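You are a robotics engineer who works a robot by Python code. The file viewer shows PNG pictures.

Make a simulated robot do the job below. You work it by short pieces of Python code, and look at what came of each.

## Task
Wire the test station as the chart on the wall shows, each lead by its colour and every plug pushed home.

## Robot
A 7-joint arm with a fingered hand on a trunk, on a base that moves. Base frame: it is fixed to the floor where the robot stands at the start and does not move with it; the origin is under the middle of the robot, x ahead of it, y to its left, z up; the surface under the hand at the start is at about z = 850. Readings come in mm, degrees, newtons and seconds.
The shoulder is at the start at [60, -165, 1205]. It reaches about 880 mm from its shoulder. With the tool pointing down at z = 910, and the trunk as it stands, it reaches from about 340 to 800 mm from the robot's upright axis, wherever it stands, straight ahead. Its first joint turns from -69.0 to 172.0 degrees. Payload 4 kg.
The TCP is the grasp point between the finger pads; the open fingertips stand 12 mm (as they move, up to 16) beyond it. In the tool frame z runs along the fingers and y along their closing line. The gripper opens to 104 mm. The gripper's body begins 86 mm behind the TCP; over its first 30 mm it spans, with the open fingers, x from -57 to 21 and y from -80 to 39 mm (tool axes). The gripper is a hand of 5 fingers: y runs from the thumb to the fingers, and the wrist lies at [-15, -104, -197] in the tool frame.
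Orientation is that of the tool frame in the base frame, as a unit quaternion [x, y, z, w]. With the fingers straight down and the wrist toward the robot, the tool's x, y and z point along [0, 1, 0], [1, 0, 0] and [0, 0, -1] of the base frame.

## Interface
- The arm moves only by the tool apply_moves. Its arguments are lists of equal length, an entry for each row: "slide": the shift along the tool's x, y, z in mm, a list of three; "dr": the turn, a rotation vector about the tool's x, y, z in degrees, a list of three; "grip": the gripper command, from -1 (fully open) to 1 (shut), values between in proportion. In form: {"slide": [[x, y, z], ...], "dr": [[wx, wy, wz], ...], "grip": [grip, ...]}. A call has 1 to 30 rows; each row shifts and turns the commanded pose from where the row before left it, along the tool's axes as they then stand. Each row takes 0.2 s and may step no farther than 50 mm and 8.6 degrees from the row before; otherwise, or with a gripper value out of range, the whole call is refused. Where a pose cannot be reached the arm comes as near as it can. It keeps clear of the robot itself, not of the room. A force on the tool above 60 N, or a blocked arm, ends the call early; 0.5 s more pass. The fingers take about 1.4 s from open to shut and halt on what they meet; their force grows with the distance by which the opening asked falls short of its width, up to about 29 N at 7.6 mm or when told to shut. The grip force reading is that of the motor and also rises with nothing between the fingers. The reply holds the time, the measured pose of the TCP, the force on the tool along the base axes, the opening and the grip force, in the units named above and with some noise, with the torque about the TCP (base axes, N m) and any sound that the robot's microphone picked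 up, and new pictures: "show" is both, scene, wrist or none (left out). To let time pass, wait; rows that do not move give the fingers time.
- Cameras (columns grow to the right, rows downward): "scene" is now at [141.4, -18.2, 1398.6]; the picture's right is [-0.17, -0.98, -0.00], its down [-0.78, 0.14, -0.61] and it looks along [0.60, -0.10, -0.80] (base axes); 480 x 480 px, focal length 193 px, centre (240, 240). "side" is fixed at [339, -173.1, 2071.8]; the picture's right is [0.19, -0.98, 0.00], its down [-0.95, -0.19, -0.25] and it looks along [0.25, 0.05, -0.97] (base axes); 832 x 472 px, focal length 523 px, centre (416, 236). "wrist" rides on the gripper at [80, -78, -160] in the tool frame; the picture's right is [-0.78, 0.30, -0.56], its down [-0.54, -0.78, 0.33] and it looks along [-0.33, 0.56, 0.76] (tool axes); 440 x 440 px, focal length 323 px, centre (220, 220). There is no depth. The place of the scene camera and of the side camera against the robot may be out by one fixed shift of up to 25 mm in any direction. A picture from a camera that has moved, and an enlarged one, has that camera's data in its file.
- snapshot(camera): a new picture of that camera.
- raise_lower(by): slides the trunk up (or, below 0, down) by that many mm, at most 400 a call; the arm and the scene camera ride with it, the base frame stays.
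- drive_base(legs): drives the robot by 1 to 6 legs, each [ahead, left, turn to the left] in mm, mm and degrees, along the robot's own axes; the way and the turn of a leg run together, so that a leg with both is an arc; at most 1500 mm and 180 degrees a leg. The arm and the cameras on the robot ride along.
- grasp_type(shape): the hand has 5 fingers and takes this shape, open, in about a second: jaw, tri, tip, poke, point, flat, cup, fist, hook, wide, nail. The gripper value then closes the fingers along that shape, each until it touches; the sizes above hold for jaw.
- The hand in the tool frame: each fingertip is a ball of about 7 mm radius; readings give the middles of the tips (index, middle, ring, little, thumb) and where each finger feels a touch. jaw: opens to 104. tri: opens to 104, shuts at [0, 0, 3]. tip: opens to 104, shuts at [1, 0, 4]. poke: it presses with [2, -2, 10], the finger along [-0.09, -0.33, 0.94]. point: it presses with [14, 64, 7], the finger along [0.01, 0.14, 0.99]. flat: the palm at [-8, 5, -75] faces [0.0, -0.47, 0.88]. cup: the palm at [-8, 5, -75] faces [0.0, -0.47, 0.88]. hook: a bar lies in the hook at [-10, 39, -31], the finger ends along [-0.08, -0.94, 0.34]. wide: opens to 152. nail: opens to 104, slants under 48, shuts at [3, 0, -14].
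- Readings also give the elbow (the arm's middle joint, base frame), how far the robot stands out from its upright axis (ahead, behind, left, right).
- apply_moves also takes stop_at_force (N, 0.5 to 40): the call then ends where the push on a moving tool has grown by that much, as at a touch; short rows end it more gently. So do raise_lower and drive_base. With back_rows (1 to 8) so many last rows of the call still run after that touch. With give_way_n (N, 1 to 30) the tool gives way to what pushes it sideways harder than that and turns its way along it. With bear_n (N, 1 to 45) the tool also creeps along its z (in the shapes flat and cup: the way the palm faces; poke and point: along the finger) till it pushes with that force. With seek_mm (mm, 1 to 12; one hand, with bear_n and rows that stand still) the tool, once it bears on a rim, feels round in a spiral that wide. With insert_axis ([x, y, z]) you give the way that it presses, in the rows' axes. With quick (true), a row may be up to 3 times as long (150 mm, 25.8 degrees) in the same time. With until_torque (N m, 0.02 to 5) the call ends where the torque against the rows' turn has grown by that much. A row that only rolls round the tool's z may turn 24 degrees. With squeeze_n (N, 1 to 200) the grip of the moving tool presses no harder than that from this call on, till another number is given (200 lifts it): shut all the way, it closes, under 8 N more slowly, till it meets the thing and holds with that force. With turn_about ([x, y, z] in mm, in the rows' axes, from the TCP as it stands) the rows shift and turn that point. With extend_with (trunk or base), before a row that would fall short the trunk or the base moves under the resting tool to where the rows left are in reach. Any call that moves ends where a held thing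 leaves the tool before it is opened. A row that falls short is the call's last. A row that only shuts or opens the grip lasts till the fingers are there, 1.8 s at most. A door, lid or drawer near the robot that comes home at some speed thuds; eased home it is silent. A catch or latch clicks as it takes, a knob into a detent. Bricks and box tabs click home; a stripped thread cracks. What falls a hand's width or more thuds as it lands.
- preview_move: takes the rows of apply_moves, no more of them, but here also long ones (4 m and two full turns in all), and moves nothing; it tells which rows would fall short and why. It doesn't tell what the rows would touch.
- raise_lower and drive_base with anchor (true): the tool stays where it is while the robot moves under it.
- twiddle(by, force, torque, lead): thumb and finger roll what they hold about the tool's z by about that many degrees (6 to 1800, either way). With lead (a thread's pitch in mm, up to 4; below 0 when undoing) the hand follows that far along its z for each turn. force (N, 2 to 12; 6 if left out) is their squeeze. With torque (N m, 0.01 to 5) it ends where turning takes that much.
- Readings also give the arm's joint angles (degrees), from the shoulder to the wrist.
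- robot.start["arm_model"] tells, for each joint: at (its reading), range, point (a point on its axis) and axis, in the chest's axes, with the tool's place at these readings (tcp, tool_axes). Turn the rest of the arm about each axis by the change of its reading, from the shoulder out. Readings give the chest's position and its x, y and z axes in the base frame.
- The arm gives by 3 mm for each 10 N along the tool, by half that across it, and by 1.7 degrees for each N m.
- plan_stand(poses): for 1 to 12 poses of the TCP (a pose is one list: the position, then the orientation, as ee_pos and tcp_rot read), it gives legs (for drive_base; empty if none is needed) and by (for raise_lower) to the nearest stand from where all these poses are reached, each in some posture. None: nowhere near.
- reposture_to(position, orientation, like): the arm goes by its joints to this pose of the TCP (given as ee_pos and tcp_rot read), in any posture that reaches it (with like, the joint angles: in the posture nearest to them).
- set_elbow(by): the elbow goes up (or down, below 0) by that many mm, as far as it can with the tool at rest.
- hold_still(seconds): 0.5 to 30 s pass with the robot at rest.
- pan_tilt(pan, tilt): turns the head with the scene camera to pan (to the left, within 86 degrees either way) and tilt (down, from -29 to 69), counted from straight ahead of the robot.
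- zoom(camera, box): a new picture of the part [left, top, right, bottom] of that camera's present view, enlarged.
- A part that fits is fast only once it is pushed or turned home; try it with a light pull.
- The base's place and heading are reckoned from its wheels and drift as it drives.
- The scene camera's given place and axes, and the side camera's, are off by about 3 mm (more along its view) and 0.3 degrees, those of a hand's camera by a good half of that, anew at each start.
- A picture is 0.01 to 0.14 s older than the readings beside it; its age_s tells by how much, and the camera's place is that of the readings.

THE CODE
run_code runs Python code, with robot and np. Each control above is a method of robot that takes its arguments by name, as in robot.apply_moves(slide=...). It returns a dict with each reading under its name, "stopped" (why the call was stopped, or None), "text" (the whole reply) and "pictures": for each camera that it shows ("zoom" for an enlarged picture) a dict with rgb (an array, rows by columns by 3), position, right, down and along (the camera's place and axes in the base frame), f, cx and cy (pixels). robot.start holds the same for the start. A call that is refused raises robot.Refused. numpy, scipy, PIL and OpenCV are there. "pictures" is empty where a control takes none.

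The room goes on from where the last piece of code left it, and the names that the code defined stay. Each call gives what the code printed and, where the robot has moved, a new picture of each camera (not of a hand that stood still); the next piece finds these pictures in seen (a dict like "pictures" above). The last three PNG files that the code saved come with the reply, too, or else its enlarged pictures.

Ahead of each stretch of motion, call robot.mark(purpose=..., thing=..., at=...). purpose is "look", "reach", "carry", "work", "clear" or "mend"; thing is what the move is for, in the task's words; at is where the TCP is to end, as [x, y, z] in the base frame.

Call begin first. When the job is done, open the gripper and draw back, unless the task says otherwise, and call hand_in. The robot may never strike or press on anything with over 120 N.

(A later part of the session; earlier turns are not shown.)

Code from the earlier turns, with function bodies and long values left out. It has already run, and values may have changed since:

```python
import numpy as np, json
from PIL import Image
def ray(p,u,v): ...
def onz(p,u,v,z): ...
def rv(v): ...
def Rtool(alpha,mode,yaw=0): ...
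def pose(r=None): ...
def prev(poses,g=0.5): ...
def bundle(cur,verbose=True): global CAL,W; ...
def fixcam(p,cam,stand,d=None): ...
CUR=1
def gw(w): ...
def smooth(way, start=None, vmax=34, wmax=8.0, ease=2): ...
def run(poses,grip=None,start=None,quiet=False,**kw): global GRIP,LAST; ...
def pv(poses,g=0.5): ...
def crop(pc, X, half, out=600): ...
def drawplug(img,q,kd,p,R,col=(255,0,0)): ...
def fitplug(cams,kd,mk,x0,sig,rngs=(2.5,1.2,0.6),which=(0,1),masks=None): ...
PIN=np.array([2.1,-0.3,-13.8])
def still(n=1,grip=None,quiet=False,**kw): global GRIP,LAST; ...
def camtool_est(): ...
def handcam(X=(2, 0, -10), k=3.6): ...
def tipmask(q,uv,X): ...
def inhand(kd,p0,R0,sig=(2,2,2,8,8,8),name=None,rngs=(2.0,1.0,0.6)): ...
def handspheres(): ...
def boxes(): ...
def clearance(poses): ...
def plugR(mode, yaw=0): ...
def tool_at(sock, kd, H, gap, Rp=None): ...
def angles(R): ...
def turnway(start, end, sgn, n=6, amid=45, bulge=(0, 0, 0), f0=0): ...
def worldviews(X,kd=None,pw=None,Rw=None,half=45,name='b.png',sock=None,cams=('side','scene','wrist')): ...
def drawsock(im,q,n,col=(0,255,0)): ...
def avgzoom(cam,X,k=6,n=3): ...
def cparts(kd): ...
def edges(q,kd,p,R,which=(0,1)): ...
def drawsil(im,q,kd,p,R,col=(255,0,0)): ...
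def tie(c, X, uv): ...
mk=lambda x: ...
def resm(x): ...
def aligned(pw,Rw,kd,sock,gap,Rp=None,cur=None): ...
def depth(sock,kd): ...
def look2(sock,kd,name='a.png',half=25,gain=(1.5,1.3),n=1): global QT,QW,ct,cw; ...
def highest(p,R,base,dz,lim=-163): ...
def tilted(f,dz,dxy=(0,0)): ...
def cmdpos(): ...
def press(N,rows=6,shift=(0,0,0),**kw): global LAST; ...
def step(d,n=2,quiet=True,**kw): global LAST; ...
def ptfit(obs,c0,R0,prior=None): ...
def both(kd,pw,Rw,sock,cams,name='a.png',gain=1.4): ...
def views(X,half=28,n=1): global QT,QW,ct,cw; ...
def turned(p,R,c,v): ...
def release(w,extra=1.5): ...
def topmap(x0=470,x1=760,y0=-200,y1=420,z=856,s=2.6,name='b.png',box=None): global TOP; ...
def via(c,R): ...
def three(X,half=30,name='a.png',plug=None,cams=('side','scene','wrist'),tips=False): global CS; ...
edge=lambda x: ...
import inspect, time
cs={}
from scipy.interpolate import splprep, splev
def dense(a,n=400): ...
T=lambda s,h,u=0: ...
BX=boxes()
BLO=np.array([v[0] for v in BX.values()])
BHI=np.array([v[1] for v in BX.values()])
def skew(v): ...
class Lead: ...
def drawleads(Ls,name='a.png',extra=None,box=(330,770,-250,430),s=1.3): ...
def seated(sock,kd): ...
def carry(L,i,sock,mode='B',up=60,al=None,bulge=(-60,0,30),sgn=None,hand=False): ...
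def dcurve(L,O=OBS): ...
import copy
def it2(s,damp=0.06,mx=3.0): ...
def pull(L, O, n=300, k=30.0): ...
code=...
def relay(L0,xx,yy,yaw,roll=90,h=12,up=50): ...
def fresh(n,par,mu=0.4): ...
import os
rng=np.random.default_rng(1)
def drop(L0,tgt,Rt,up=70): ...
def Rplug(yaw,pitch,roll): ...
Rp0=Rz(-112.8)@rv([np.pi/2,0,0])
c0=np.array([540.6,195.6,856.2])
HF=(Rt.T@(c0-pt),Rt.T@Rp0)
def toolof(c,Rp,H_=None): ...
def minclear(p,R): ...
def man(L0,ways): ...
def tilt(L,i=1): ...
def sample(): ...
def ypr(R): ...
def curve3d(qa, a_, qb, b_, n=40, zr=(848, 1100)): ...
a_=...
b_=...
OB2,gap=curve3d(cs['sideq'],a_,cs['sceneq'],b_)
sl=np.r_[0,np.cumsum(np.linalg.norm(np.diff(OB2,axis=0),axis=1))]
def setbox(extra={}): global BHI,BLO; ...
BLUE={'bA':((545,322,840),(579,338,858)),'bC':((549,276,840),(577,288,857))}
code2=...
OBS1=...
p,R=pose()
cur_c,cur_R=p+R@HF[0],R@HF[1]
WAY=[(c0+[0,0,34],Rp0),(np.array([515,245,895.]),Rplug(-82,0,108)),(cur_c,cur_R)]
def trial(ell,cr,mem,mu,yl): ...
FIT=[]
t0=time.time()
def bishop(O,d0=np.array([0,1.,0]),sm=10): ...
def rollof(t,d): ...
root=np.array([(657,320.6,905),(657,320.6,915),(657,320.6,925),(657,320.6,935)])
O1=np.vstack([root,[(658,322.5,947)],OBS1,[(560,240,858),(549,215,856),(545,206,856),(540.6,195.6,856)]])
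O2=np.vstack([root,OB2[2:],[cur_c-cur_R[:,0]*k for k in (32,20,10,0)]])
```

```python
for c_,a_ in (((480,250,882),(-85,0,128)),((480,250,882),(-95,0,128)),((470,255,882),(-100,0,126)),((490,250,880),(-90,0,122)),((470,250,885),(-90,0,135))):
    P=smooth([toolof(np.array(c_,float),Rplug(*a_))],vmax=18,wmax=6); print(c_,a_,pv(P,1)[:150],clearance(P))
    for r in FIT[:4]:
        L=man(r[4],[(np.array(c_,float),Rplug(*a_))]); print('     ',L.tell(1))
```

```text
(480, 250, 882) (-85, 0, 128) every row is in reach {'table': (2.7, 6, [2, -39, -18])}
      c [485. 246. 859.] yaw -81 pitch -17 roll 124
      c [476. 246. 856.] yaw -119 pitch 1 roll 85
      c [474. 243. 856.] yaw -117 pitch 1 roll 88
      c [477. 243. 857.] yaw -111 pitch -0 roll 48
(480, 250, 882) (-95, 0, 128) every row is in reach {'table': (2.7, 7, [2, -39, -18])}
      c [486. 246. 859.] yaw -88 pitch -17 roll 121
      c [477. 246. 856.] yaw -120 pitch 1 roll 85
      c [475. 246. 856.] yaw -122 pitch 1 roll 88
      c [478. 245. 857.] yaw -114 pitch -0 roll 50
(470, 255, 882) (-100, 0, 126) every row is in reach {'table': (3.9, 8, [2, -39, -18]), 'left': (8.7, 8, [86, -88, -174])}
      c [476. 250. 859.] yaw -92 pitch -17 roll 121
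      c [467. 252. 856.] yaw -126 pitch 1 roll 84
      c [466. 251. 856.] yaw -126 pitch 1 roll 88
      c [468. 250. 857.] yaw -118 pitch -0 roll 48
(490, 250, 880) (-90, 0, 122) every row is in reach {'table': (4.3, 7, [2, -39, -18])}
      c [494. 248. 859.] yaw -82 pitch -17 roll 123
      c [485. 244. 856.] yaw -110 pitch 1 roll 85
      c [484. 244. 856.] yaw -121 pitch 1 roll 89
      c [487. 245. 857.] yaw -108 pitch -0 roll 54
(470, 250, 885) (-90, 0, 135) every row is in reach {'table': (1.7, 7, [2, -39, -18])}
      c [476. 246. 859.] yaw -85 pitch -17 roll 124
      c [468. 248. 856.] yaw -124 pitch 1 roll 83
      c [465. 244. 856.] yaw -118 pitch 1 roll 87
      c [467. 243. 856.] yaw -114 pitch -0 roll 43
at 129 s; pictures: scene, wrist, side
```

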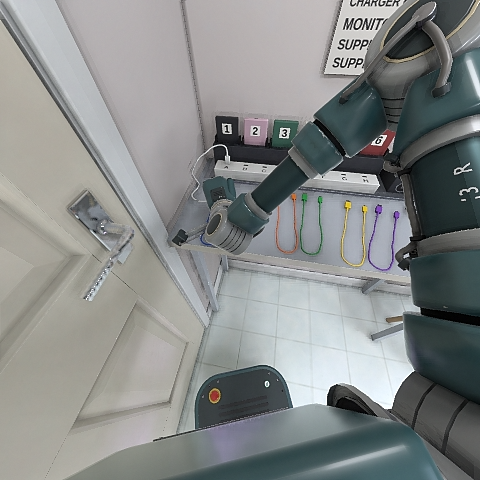

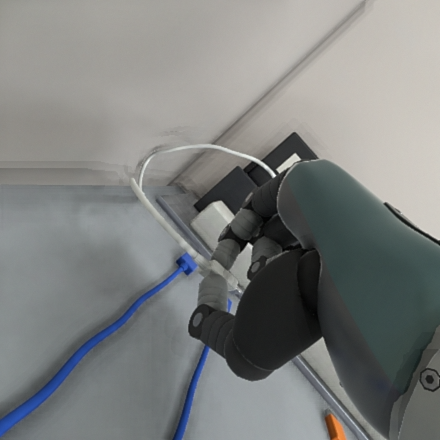

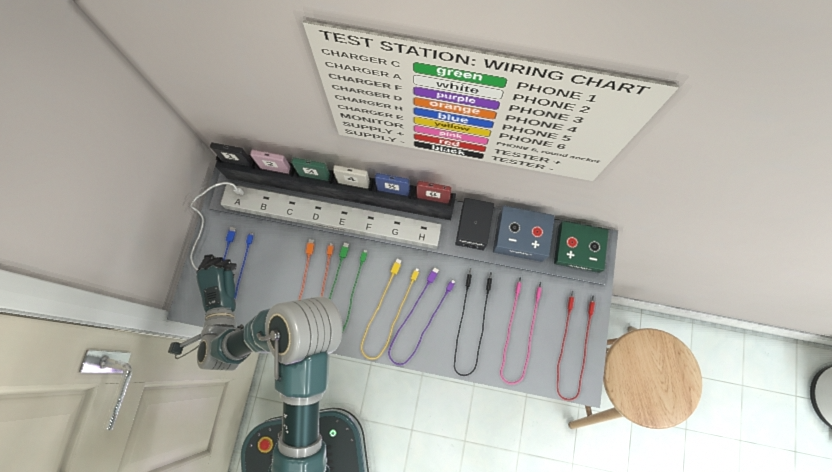

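```python
for w in ([((478,285,912),(-70,0,155)),((478,252,886),(-80,0,136))],
          [((478,285,912),(-80,0,155)),((478,252,886),(-88,0,136))],
          [((478,285,920),(-75,0,165)),((478,252,890),(-85,0,142))],
          [((478,285,912),(-75,-15,155)),((478,252,886),(-85,-15,136))]):
    P=smooth([toolof(np.array(c_,float),Rplug(*a_)) for c_,a_ in w],vmax=14,wmax=5); r=prev(P,1); print(len(P),r['text'][:400].replace('\n',' | '),clearance(P))
```

```text
13 would fall short: row 4, 5, 6 (row 4: joint 3, 5 at its end (1 is at the shoulder); short by 6.0 mm and 5.0 degrees; another posture of the arm reaches the last pose; with extend_with the robot looks for a place from which the rows are in reach) | fingertips at the last pose, as now bent (base frame): [[480.0, 256.0, 891.0], [443.0, 247.0, 917.0], [437.0, 230.0, 923.0], [432.0, 219.0, 928.0], [467.0 {'table': (2.2, 12, [2, -39, -18])}
14 would fall short: row 8 (row 8: joint 3, 6 at its end (1 is at the shoulder); short by 5.0 mm and 3.0 degrees; another posture of the arm reaches the last pose; with extend_with the robot looks for a place from which the rows are in reach) | fingertips at the last pose, as now bent (base frame): [[480.0, 255.0, 891.0], [442.0, 251.0, 917.0], [434.0, 236.0, 923.0], [428.0, 225.0, 928.0], [467.0, 255. {'table': (2.2, 13, [2, -39, -18])}
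16 would fall short: row 4, 9 (row 4: joint 3, 5 at its end (1 is at the shoulder); short by 3.0 mm and 3.0 degrees; another posture of the arm reaches the last pose; with extend_with the robot looks for a place from which the rows are in reach) | fingertips at the last pose, as now bent (base frame): [[480.0, 255.0, 896.0], [439.0, 249.0, 917.0], [431.0, 233.0, 922.0], [425.0, 222.0, 927.0], [468.0, 2 {'table': (1.9, 8, [-15, -72, -153])}
14 would fall short: row 9 (row 9: joint 3, 6 at its end (1 is at the shoulder); short by 6.0 mm and 2.0 degrees; another posture of the arm reaches the last pose; with extend_with the robot looks for a place from which the rows are in reach) | fingertips at the last pose, as now bent (base frame): [[480.0, 254.0, 892.0], [443.0, 241.0, 916.0], [436.0, 225.0, 918.0], [430.0, 213.0, 920.0], [467.0, 256. {'table': (3.3, 13, [2, -39, -18])}
at 129 s; pictures: scene, wrist, side
```

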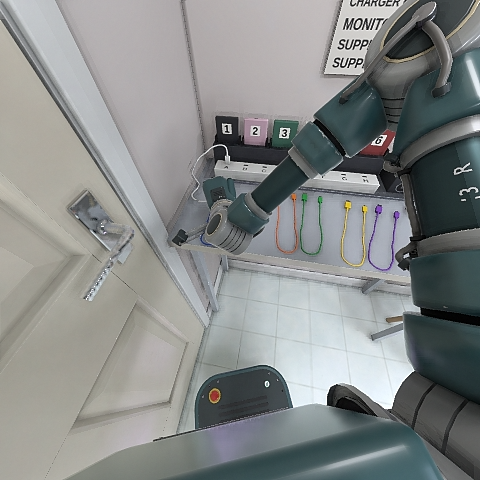

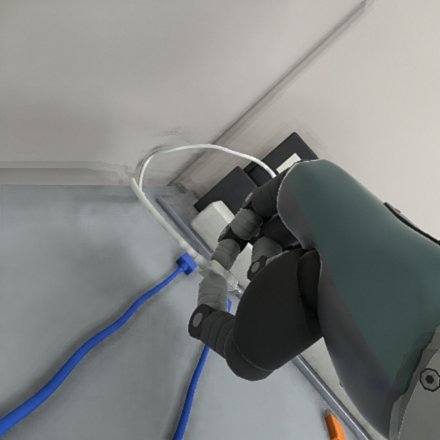

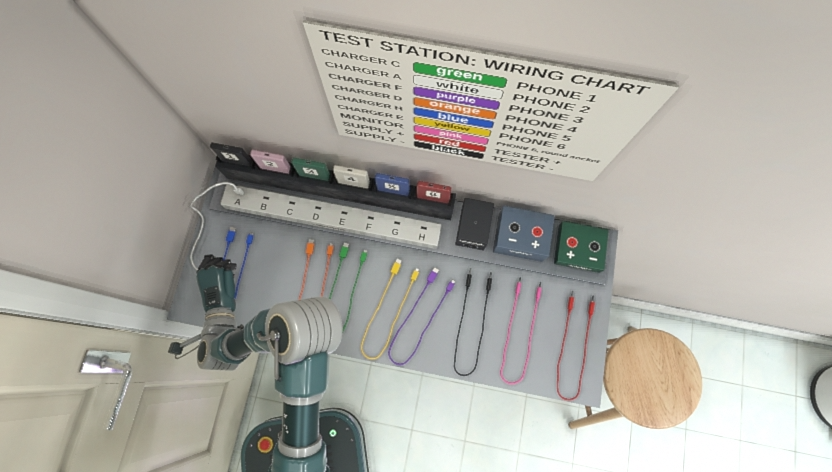

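```python
w=[((476,288,902),(-76,0,142)),((476,256,891),(-86,0,138))]
P=smooth([toolof(np.array(c_,float),Rplug(*a_)) for c_,a_ in w],vmax=14,wmax=5); t_=pv(P,1); print(len(P),t_,clearance(P))
if t_.startswith('every'):
    robot.mark(purpose='mend',thing='white lead, small plug',at=P[-1][0].tolist())
    run(P); still(1)
    X=np.array([560,330,900.]); out=[]
    for cam,k in (('side',3.5),('scene',3)):
        c=fixcam(avgzoom(cam,X,k,1),cam,CUR); cs[cam]=c; q=crop(c,X,150,900); cs[cam+'q']=q; out.append(q['rgb'])
    Image.fromarray(np.hstack(out)).save('b.png')
```

```text
10 every row is in reach {'table': (6.1, 9, [2, -39, -18])}
t 131.3 p [484.9, 251.1, 883.2] F [0.4, -0.7, -1.1] T [-0.02, 0.03, -0.02] w 1.1 ff 6.1 q [108, 10, -135, 119, -152, 113, -46] el [375, 62, 1161]
   > touch: [[4.2, 1.1, -13.2], -, -, -, [3.2, -6.6, -13.8]]
   > joints allow a turn about the tool's z of: [280.0, -110.0]
   tips [4.7, 4.8, -12.9] [2.3, -11.7, -15.5]
   err [-0.41 -1.62 -0.14] [ 0.11 -0.18 -0.26]
t 131.7 p [484.6, 253.6, 882.6] F [0.9, 0.8, 0.1] T [0.0, 0.01, 0.02] w 1.1 ff 5.8 q [108, 10, -135, 118, -152, 113, -46] el [376, 62, 1161]
   > mean force: [-0.12, 0.12, -0.04]
   > touch: [[3.8, 1.5, -13.1], -, -, -, [2.4, -5.9, -14.4]]
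   > joints allow a turn about the tool's z of: [280.0, -110.0]
   tips [4.7, 4.8, -12.9] [2.3, -11.7, -15.5]
at 132 s; pictures: scene, wrist, side, b.png
```

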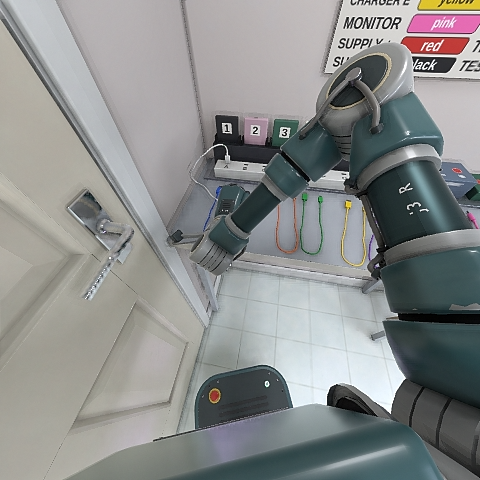

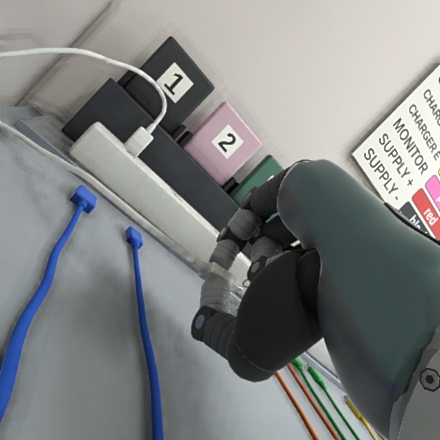

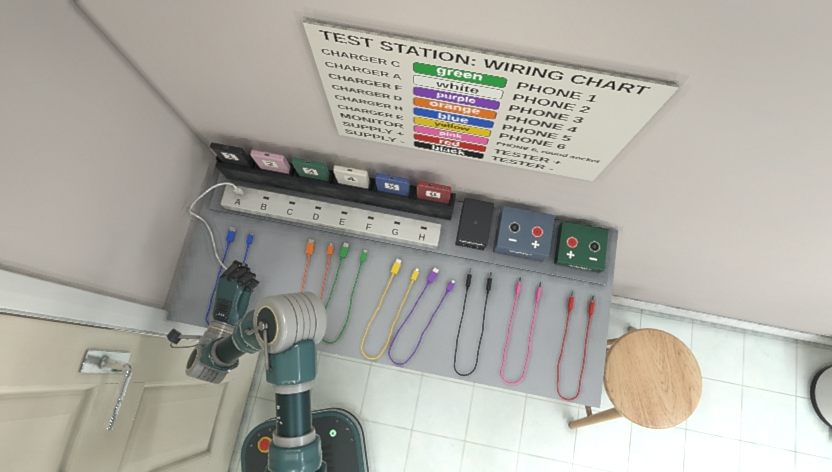

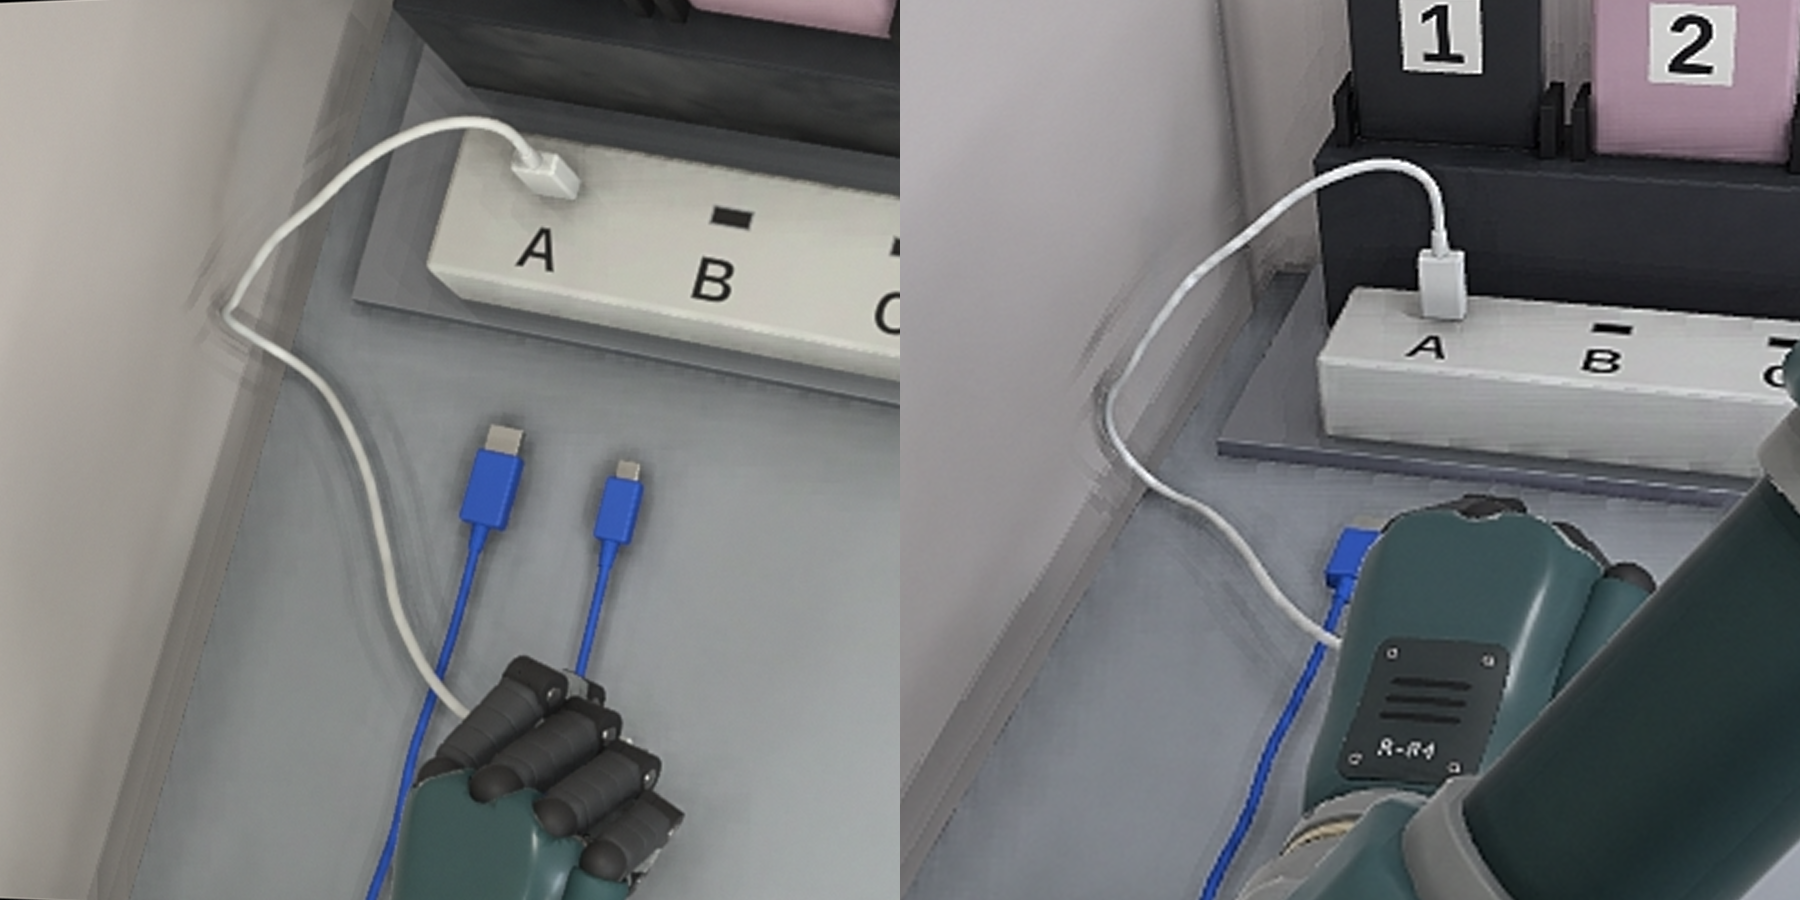

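```python
p,R=pose()
still(1,grip=gw(22)); still(2)
three(p+R@PIN+[0,0,-15],half=50,name='a.png',tips=True)
```

```text
t 133.2 p [484.6, 253.7, 882.7] F [-0.2, 0.9, 0.9] T [0.01, 0.01, 0.04] w 22.2 ff 0.1 q [108, 10, -135, 118, -152, 113, -46] el [372, 61, 1161]
   > mean force: [0.01, -0.17, 0.02]
   > joints allow a turn about the tool's z of: [280.0, -110.0]
   tips [2.3, 18.2, -13.1] [2.6, -18.9, -15.5]
t 133.8 p [484.6, 253.6, 882.7] F [0.1, -0.8, -0.7] T [-0.02, -0.01, -0.01] w 21.3 ff 0.1 q [108, 10, -135, 118, -152, 113, -46] el [372, 61, 1161]
   > mean force: [-0.19, -0.28, 0.23]
   > joints allow a turn about the tool's z of: [280.0, -110.0]
   tips [2.3, 18.2, -13.1] [2.6, -18.9, -15.5]
at 134 s; pictures: scene, wrist, side, a.png
```

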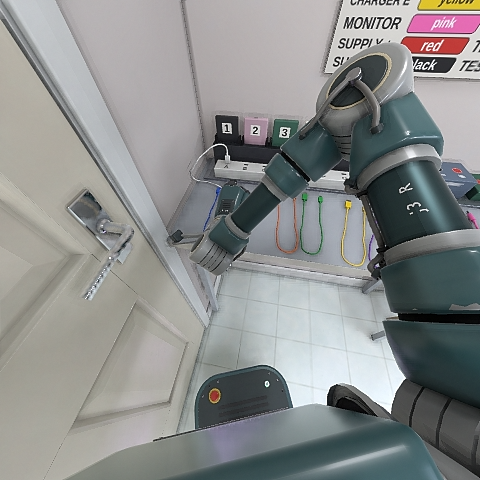

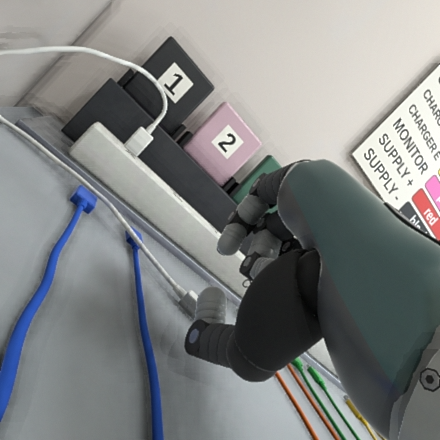

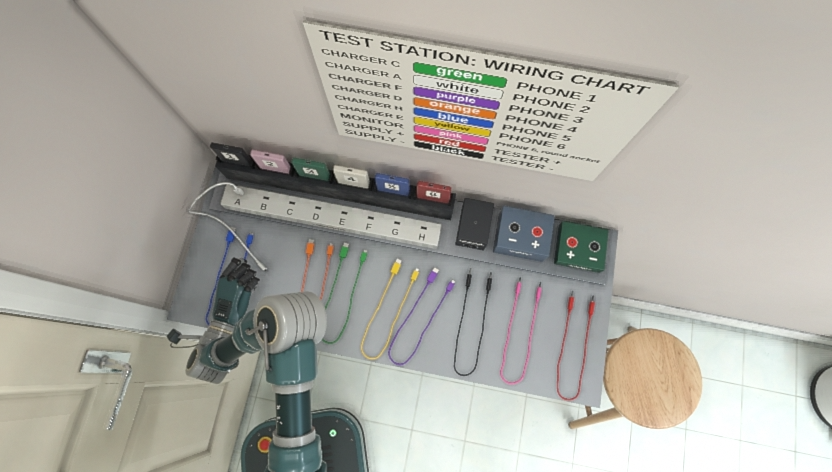

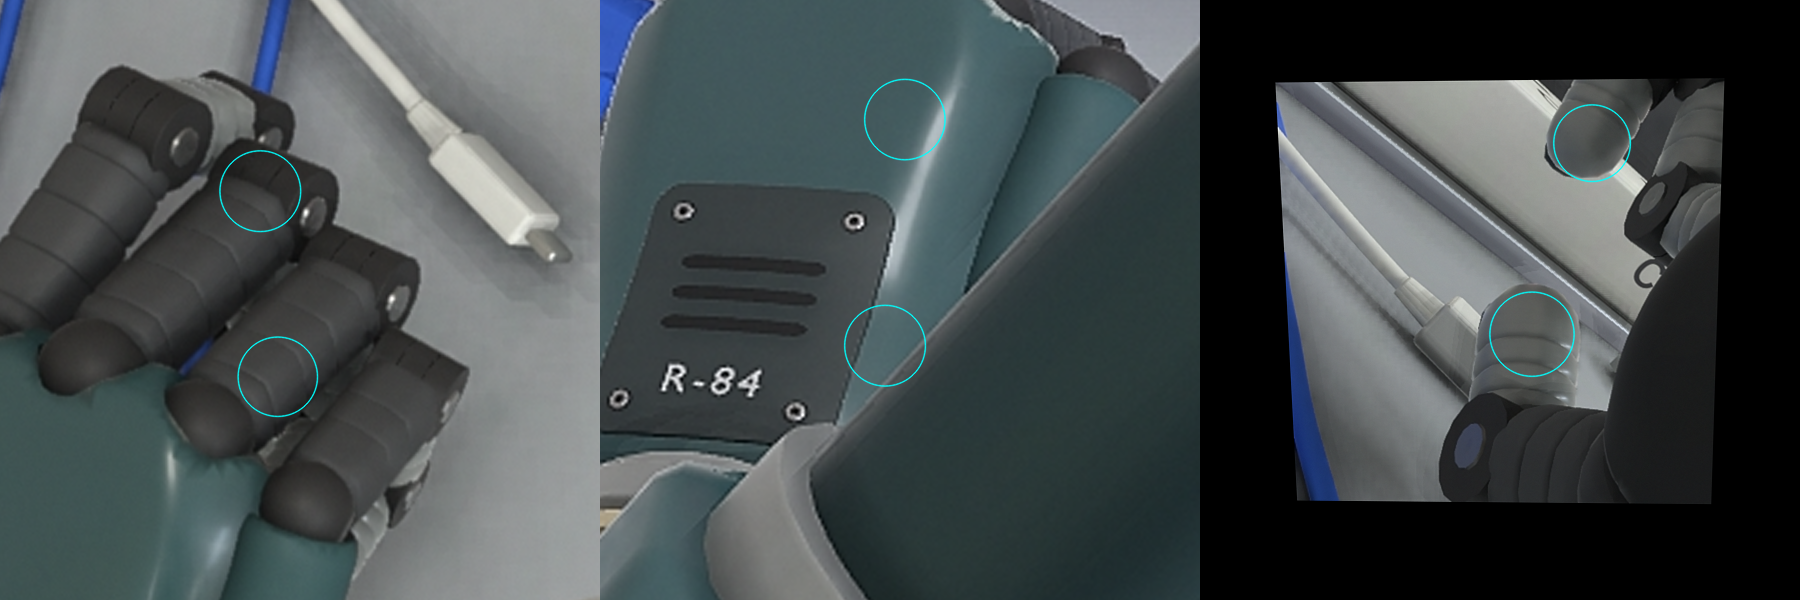

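```python
X=np.array([505,232,856.]); ct=fixcam(avgzoom('side',X,6,2),'side',CUR); cw=fixcam(avgzoom('wrist',X,3.3,1),'wrist',CUR)
best=None
for r0 in (-20,0,20):
    x2,fr,Qs=fitplug([ct],'C',edge,[503,230,-125,r0],np.array([5,5,8,15.]),rngs=(4,2.5,1.5,1.0,0.6)); print(x2,fr)
    if best is None or fr>best[1]: best=(x2,fr,Qs)
q=best[2][0]; im=q['rgb'].copy(); drawplug(im,q,'C',*edge(best[0])); q2=crop(cw,X,32,640); im2=q2['rgb'].copy(); drawplug(im2,q2,'C',*edge(best[0])); Image.fromarray(np.hstack([im,im2])).save('a.png')
X=np.array([560,330,900.]); out=[]
for cam,k in (('side',3.5),('scene',3)):
    c=fixcam(avgzoom(cam,X,k,1),cam,CUR); cs[cam]=c; q=crop(c,X,150,900); cs[cam+'q']=q; out.append(q['rgb'])
Image.fromarray(np.hstack(out)).save('b.png')
```

```text
[ 504.91  230.32 -120.43  -10.08] 0.9130434782608695
[ 502.58  230.63 -128.31  -25.05] 0.782608695652174
[ 501.65  235.86 -122.84   12.12] 0.90625
at 134 s; pictures: a.png, b.png
```

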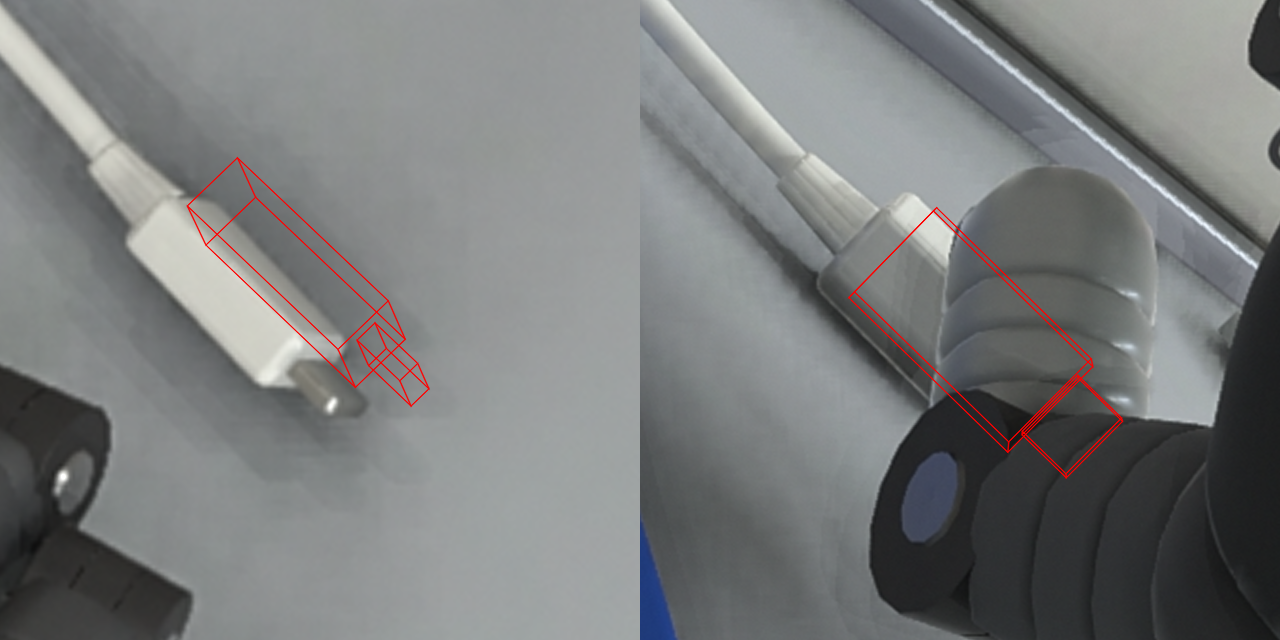

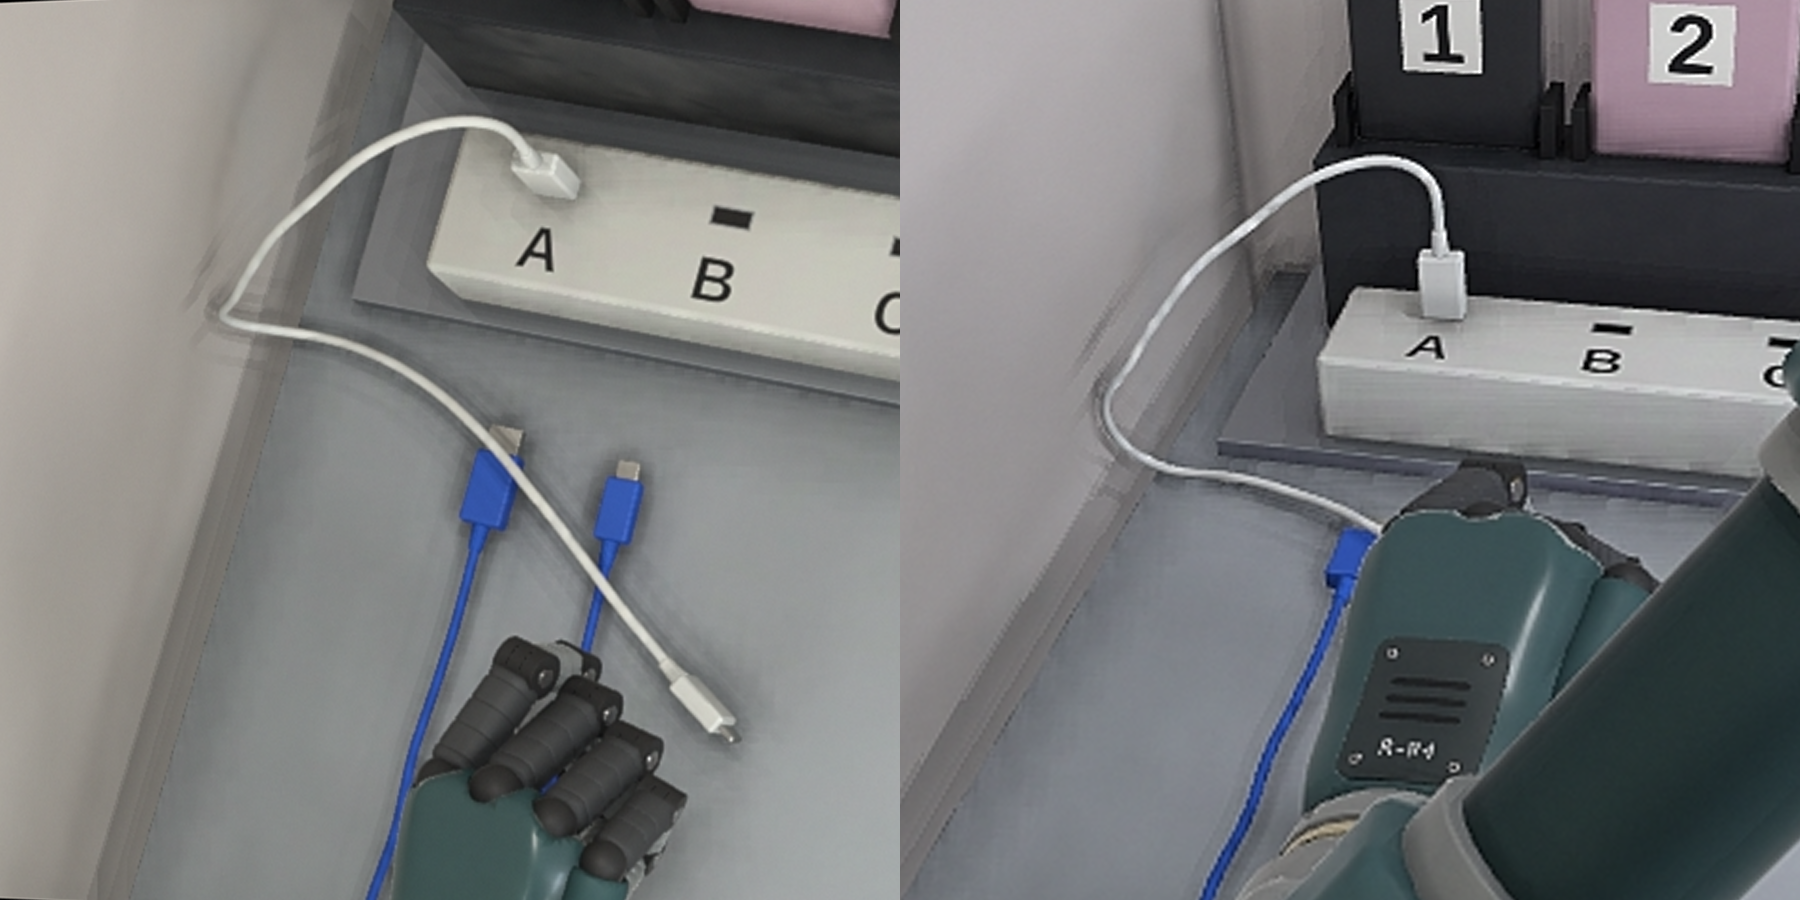

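```python
topmap(330,600,-560,-220,852,s=4.5,name='a.png');
```

```text
at 134 s; pictures: a.png
```

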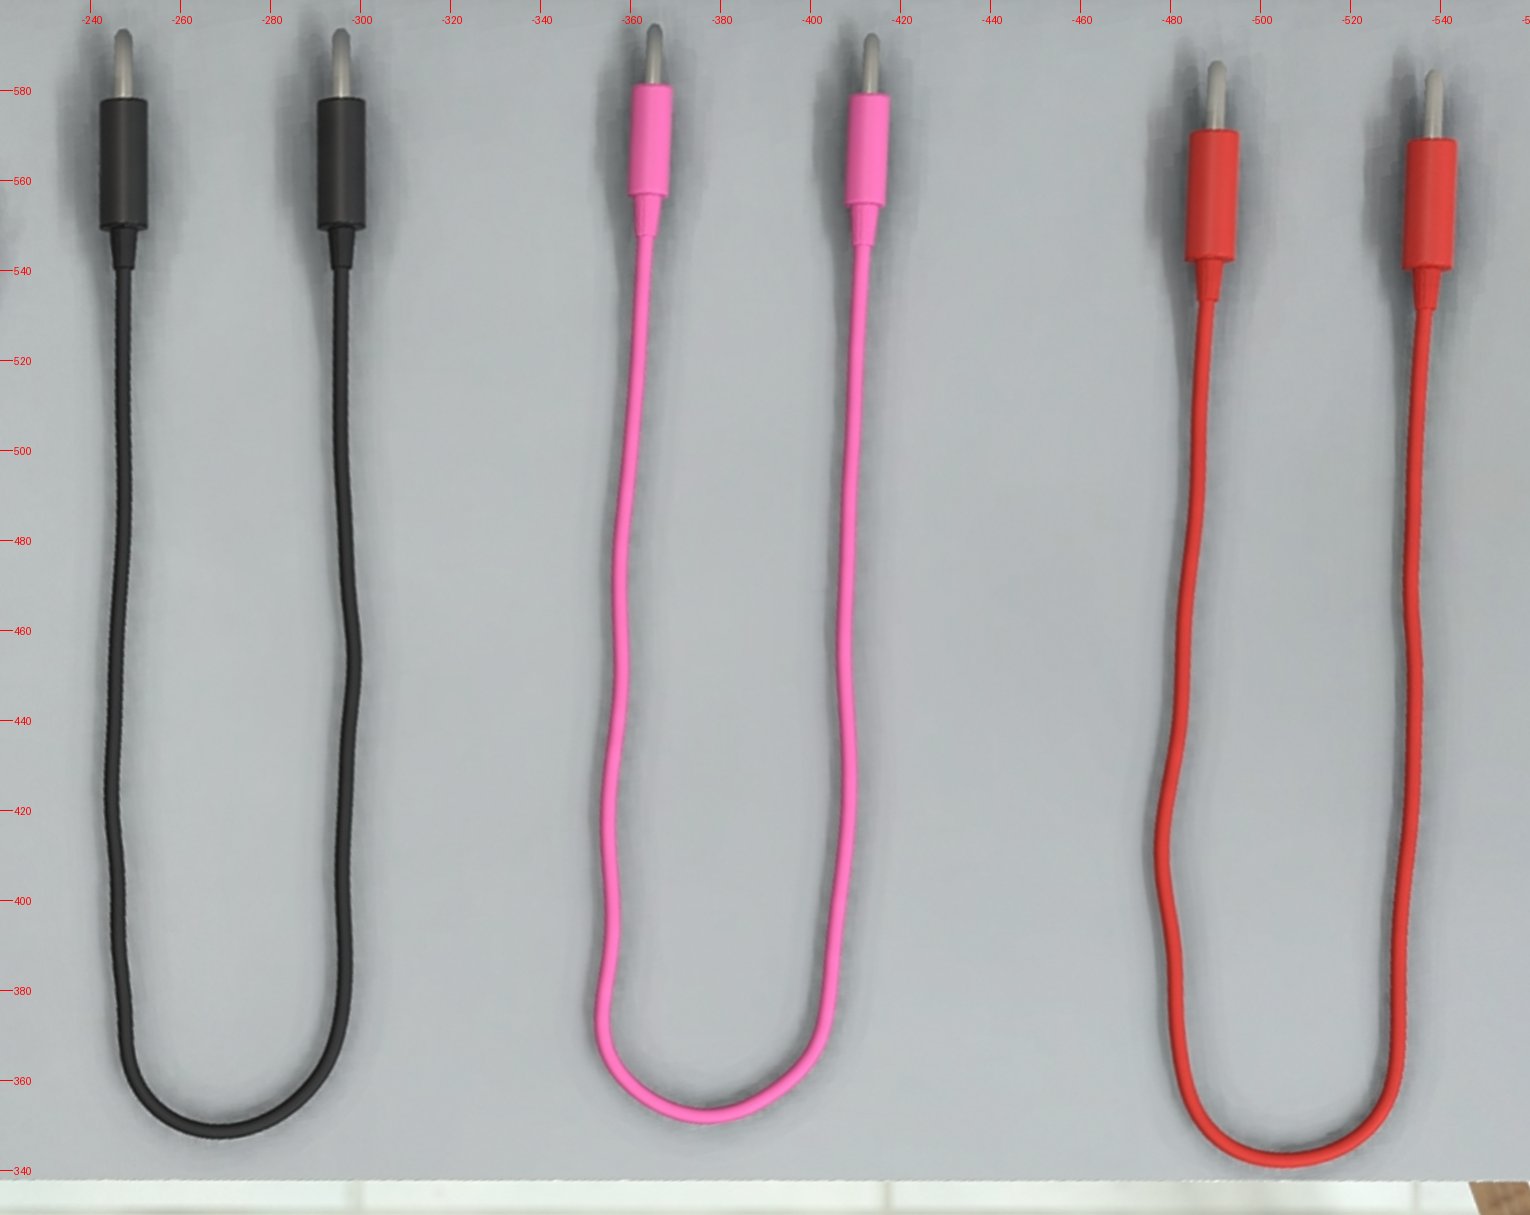

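```python
qa,qb=cs['sideq'],cs['sceneq']
a4=[(535,157),(520,137),(495,125),(465,122),(425,130),(385,147),(345,174),(310,203),(275,235),(252,268),(236,298),(224,316),(238,326),(275,330),(320,337),(365,353),(410,376),(450,404),(490,443),(530,492),(570,541),(610,592),(650,643),(667,662)]
b4=np.array([(1441,240),(1439,205),(1428,178),(1405,162),(1375,160),(1340,168),(1300,188),(1262,214),(1222,246),(1190,282),(1160,318),(1135,355),(1114,388),(1106,410),(1114,436),(1137,457),(1175,470),(1220,475),(1270,485),(1320,501),(1355,515),(1382,529)])-[900,0]
O4,g4=curve3d(qa,a4[:19],qb,b4,n=28); print(np.c_[O4,g4].round(1))
a3=[(535,157),(520,137),(495,125),(465,122),(425,130),(385,147),(345,175),(310,207),(275,240),(252,272),(236,300),(229,316),(245,335),(280,355),(315,380),(345,420),(366,470),(380,530),(391,590),(408,640),(435,683),(465,715)]
b3=np.array([(1441,240),(1439,205),(1428,180),(1405,165),(1375,164),(1340,174),(1300,196),(1262,225),(1225,253),(1192,280),(1162,318),(1136,360),(1114,395),(1109,420),(1120,450),(1145,478),(1180,498),(1215,518),(1245,550),(1275,590),(1305,620),(1338,643)])-[900,0]
O3,g3=curve3d(qa,a3,qb,b3,n=32); print(np.c_[O3,g3].round(1)[12:])
tail=[onz(qa,*uv,z) for uv,z in (((530,492),861),((570,541),859.5),((610,592),858),((650,643),857))]; print(np.round(tail))
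```

```text
[[657.3 318.4 926.2   2.2]
 [660.2 321.2 936.8   0.2]
 [658.6 324.1 950.6   0.1]
 [656.4 330.1 957.4   0.1]
 [653.3 337.1 960.5   0.3]
 [649.5 344.7 960.8   0.2]
 [645.1 352.1 960.5   0.2]
 [640.5 359.7 958.2   0.1]
 [635.4 367.2 954.6   0.1]
 [630.  374.5 950.7   0. ]
 [624.4 381.6 946.7   0.1]
 [619.3 389.9 940.4   0.1]
 [614.7 399.5 930.4   0. ]
 [609.  407.6 921.8   0.1]
 [602.  412.1 916.4   0.1]
 [596.1 420.1 904.8   0.2]
 [593.2 433.3 882.2   0. ]
 [594.6 430.4 866.8   0.2]
 [597.8 425.1 858.4   0.1]
 [599.5 417.4 854.2   0.1]
 [599.4 407.7 853.4   0.1]
 [597.9 397.2 854.6   0.1]
 [595.7 386.8 856.    0.1]
 [593.1 376.7 856.9   0.1]
 [590.  366.9 857.6   0.1]
 [586.2 357.4 858.4   0.1]
 [581.8 348.1 859.5   0.1]
 [576.8 339.1 860.9   0.1]]
[[607.  405.8 923.9   0.1]
 [601.3 415.3 910.1   0. ]
 [595.1 425.2 895.8   0.2]
 [592.2 432.2 872.9   0.1]
 [590.6 426.4 862.    0.2]
 [589.  419.2 855.7   0.2]
 [585.4 409.8 853.7   0.1]
 [579.4 399.7 854.9   0.2]
 [571.9 390.3 857.5   0. ]
 [563.5 381.7 860.4   0.3]
 [554.6 374.2 863.1   0.1]
 [545.4 367.4 866.1   0. ]
 [535.9 360.9 869.7   0.1]
 [526.4 354.7 873.5   0. ]
 [517.  348.5 877.3   0.2]
 [508.  342.3 880.2   0.1]
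 [499.7 335.4 882.4   0.2]
 [492.2 328.  884.    0.2]
 [485.7 320.  884.7   0.2]
 [480.  311.3 885.7   1.6]]
[[559. 314. 861.]
 [545. 296. 860.]
 [532. 277. 858.]
 [518. 259. 857.]]
at 134 s; pictures: none, as the robot has not moved
```

```python
code3=code.replace("Mo=np.einsum('nij,nj->ni',Rm,e*s.K)","Kj=s.K[None]*s.mult[:,None]; Mo=np.einsum('nij,nj->ni',Rm,e*Kj)").replace("Kw=(Rm*s.K)@","Kw=(Rm*Kj[:,None,:])@"); exec(code3); Lead.it=it; Lead.mult=np.ones(25)
def mk(par,k1='A',k2='C',c1=(569.5,226.6),yaw=-5.5):
    ell,cr,m0,mc,mu=par[:5]; N=18; mem=par[5] if len(par)>5 else 1
    L=Lead(k1,k2,c1,yaw,ell=ell,cr=cr,mu=mu,N=N,L=430,mem=mem,m={'A':mc*2,'C':mc,'B':mc*1.5,'J':mc}); L.mult=np.ones(N+1); L.mult[0]=L.mult[-1]=m0; return L
def setpar(L,par):
    ell,cr,m0,mc,mu=par[:5]; L.K=np.array([cr,1,1])*ell**3/L.l; L.mult[0]=L.mult[-1]=m0; L.m[0]=mc*2; L.m[-1]=mc; L.mu=mu
setbox(); L=mk((110,1,10,150,1)); c,R=L.plug(1); L.hold[1]=(c,R); cA,RA=L.plug(0); Rt=Rtool(72,'HS',-5.5); pt=cA-Rt@np.array([-0.9,-1.8,-10]); H_=(Rt.T@(cA-pt),Rt.T@RA); e=tool_at(W['A'],'A',H_,25); e2=tool_at(W['A'],'A',H_,-9); s0=(pt+[0,0,60],Rt)
L.move(0,[(p+R_@H_[0],R_@H_[1]) for p,R_ in [s0]+turnway(s0,e,1,n=8,bulge=(-60,0,30))+[e2]],res=5)
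c4,R4=np.array([501.65,235.9,856.6]),Rplug(-122.8,0,102)
DS=[(OBS1,(c0,Rp0),True),(OB2[2::2],(cur_c,cur_R),False),(O3[2::2],(np.array([476,256,891.]),Rplug(-86,0,138)),False),(np.vstack([O4[2::2],tail]),(c4,R4),True)]
INIT=[]
for O,hp,free in DS:
    L.ext=None; L.move(1,[hp],res=4); pull(L,O,120,100.); INIT.append(copy.deepcopy(L)); print(dcurve(L,O).round(0))
BLUE2={'bA':((545,322,840),(579,338,858)),'bC':((549,276,840),(577,288,857))}
def score(par,ret=False):
    ds=[];Ls=[]
    for L0,(O,hp,free) in zip(INIT,DS):
        L=copy.deepcopy(L0); setpar(L,par); setbox(BLUE2); pull(L,O,15,100.); L.ext=None; L.relax(40,0.03)
        if free: del L.hold[1]
        L.relax(80,0.03); d=np.sqrt((dcurve(L,O)**2).mean())
        if free: d+=0.3*np.linalg.norm(L.plug(1)[0]-hp[0])+0.2*abs(ypr(L.plug(1)[1])[2]-ypr(hp[1])[2])
        ds.append(d); Ls.append(L)
    setbox(); return (ds,Ls) if ret else sum(ds)
FIT=[]; t0=time.time(); lo_=np.log([60,0.3,1,30,0.4]); hi_=np.log([200,4,30,500,1.5])
while time.time()-t0<220:
    if len(FIT)<50: z=rng.uniform(lo_,hi_)
    else: FIT.sort(key=lambda r:r[0]); z=np.clip(np.log(FIT[rng.integers(6)][1])+rng.normal(size=5)*(hi_-lo_)*0.1,lo_,hi_)
    FIT.append((score(np.exp(z)),np.exp(z)))
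FIT.sort(key=lambda r:r[0]); print(len(FIT))
for r in FIT[:8]: print(round(r[0],1),r[1].round(2))
ds,Ls=score(FIT[0][1],True); print(np.round(ds,1),[L.tell(1) for L in Ls])
drawleads(Ls,'a.png',extra=np.vstack([d[0] for d in DS]),box=(420,770,150,440),s=2)
```

```text
[5. 3. 2. 3. 2. 3. 2. 2. 1. 2. 3. 3.]
[3. 3. 2. 5. 4. 3. 2. 5. 5. 4. 1. 2. 4. 2. 2. 2. 3. 2. 4.]
[4. 2. 4. 5. 2. 1. 2. 1. 1. 2. 3. 2. 2. 1. 3.]
[4. 2. 2. 4. 2. 3. 1. 1. 3. 2. 1. 1. 2. 1. 1. 2. 2.]
217
32.7 [ 82.97   1.85  30.   188.28   0.4 ]
33.1 [ 80.19   1.98  30.   125.54   0.49]
33.2 [ 83.24   2.02  21.6  113.99   0.4 ]
33.3 [ 81.06   2.17  30.   232.21   0.47]
34.1 [ 79.65   1.59  24.43 151.75   0.46]
34.3 [ 78.6    2.23  25.05 326.1    0.5 ]
34.7 [ 80.12   2.48  16.89 117.37   0.42]
34.7 [83.97  1.8  21.76 98.95  0.59]
[11.7  4.8 10.2  6.1] ['c [541. 196. 856.] yaw -112 pitch 0 roll 92', 'c [476. 314. 895.] yaw -60 pitch 0 roll 128', 'c [476. 256. 891.] yaw -86 pitch 0 roll 138', 'c [503. 236. 856.] yaw -126 pitch 0 roll 95']
at 134 s; pictures: a.png
```

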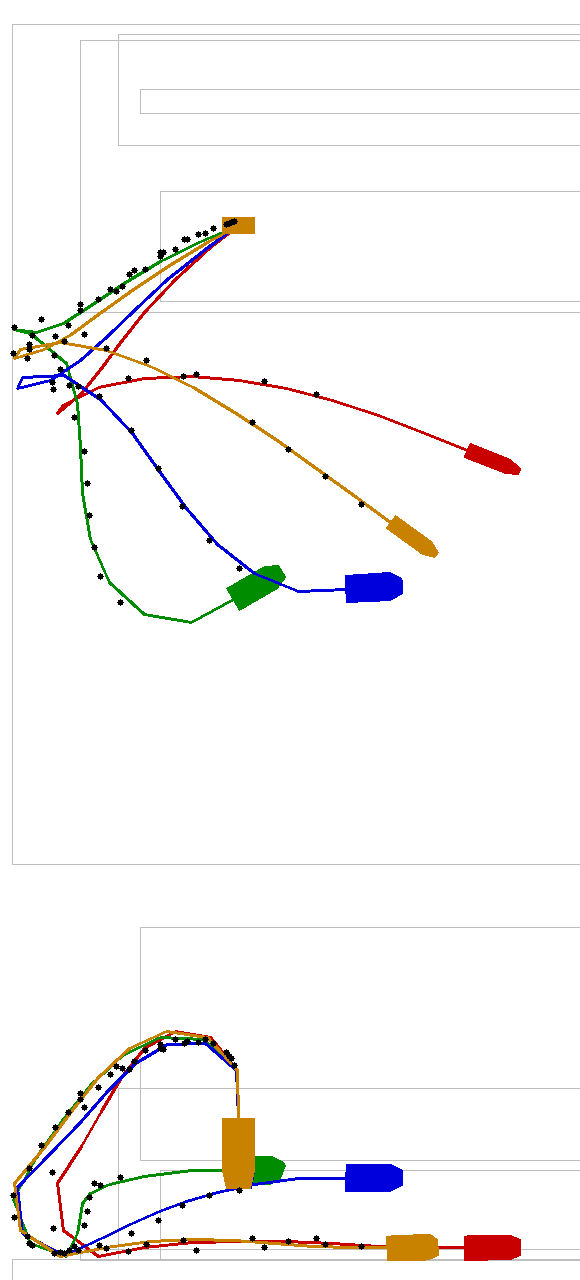

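```python
E0=mk((80,1,30,150,1)).e0.copy()
def setpar(L,par):
    ell,cr,an,mc,mu,mem=par; L.K=np.array([cr,an,1])*ell**3/L.l; L.mult[0]=L.mult[-1]=40; L.m[0]=mc*2; L.m[-1]=mc; L.mu=mu; L.e0=E0*mem
FIT=[]; t0=time.time(); lo_=np.log([55,0.7,0.4,30,0.25,0.3]); hi_=np.log([130,30,2.5,500,1.5,1.0])
FIT.append((score(np.array([82,1.9,1,150,0.45,1])),np.array([82,1.9,1,150,0.45,1])))
while time.time()-t0<280:
    if len(FIT)<70: z=rng.uniform(lo_,hi_)
    else: FIT.sort(key=lambda r:r[0]); z=np.clip(np.log(FIT[rng.integers(8)][1])+rng.normal(size=6)*(hi_-lo_)*0.1,lo_,hi_)
    FIT.append((score(np.exp(z)),np.exp(z)))
FIT.sort(key=lambda r:r[0]); print(len(FIT))
for r in FIT[:12]: print(round(r[0],1),r[1].round(2))
ds,Ls=score(FIT[0][1],True); print(np.round(ds,1),[L.tell(1) for L in Ls])
drawleads(Ls,'a.png',extra=np.vstack([d[0] for d in DS]),box=(420,770,150,440),s=1.6)
```

```text
208
20.3 [ 76.81   2.26   1.37 500.     0.46   1.  ]
20.7 [ 76.34   1.82   1.23 335.9    0.44   0.94]
21.0 [ 70.08   1.76   1.34 443.96   0.49   1.  ]
21.0 [ 76.27   1.65   1.32 481.04   0.46   0.95]
21.3 [ 66.39   2.35   1.27 434.55   0.46   1.  ]
21.4 [ 74.15   1.5    1.3  399.37   0.35   0.97]
21.7 [ 75.06   2.38   1.25 354.2    0.39   1.  ]
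21.9 [ 75.1    1.41   1.48 500.     0.41   1.  ]
22.1 [ 64.75   1.75   1.17 316.96   0.51   1.  ]
22.3 [ 79.27   1.24   1.37 500.     0.41   0.98]
22.3 [ 81.41   1.59   1.54 475.72   0.39   1.  ]
22.5 [ 79.31   1.23   1.34 410.74   0.32   1.  ]
[5.6 4.3 4.7 5.7] ['c [541. 196. 856.] yaw -112 pitch 0 roll 85', 'c [476. 314. 895.] yaw -60 pitch 0 roll 128', 'c [476. 256. 891.] yaw -86 pitch 0 roll 138', 'c [503. 235. 856.] yaw -126 pitch 0 roll 92']
at 134 s; pictures: a.png
```

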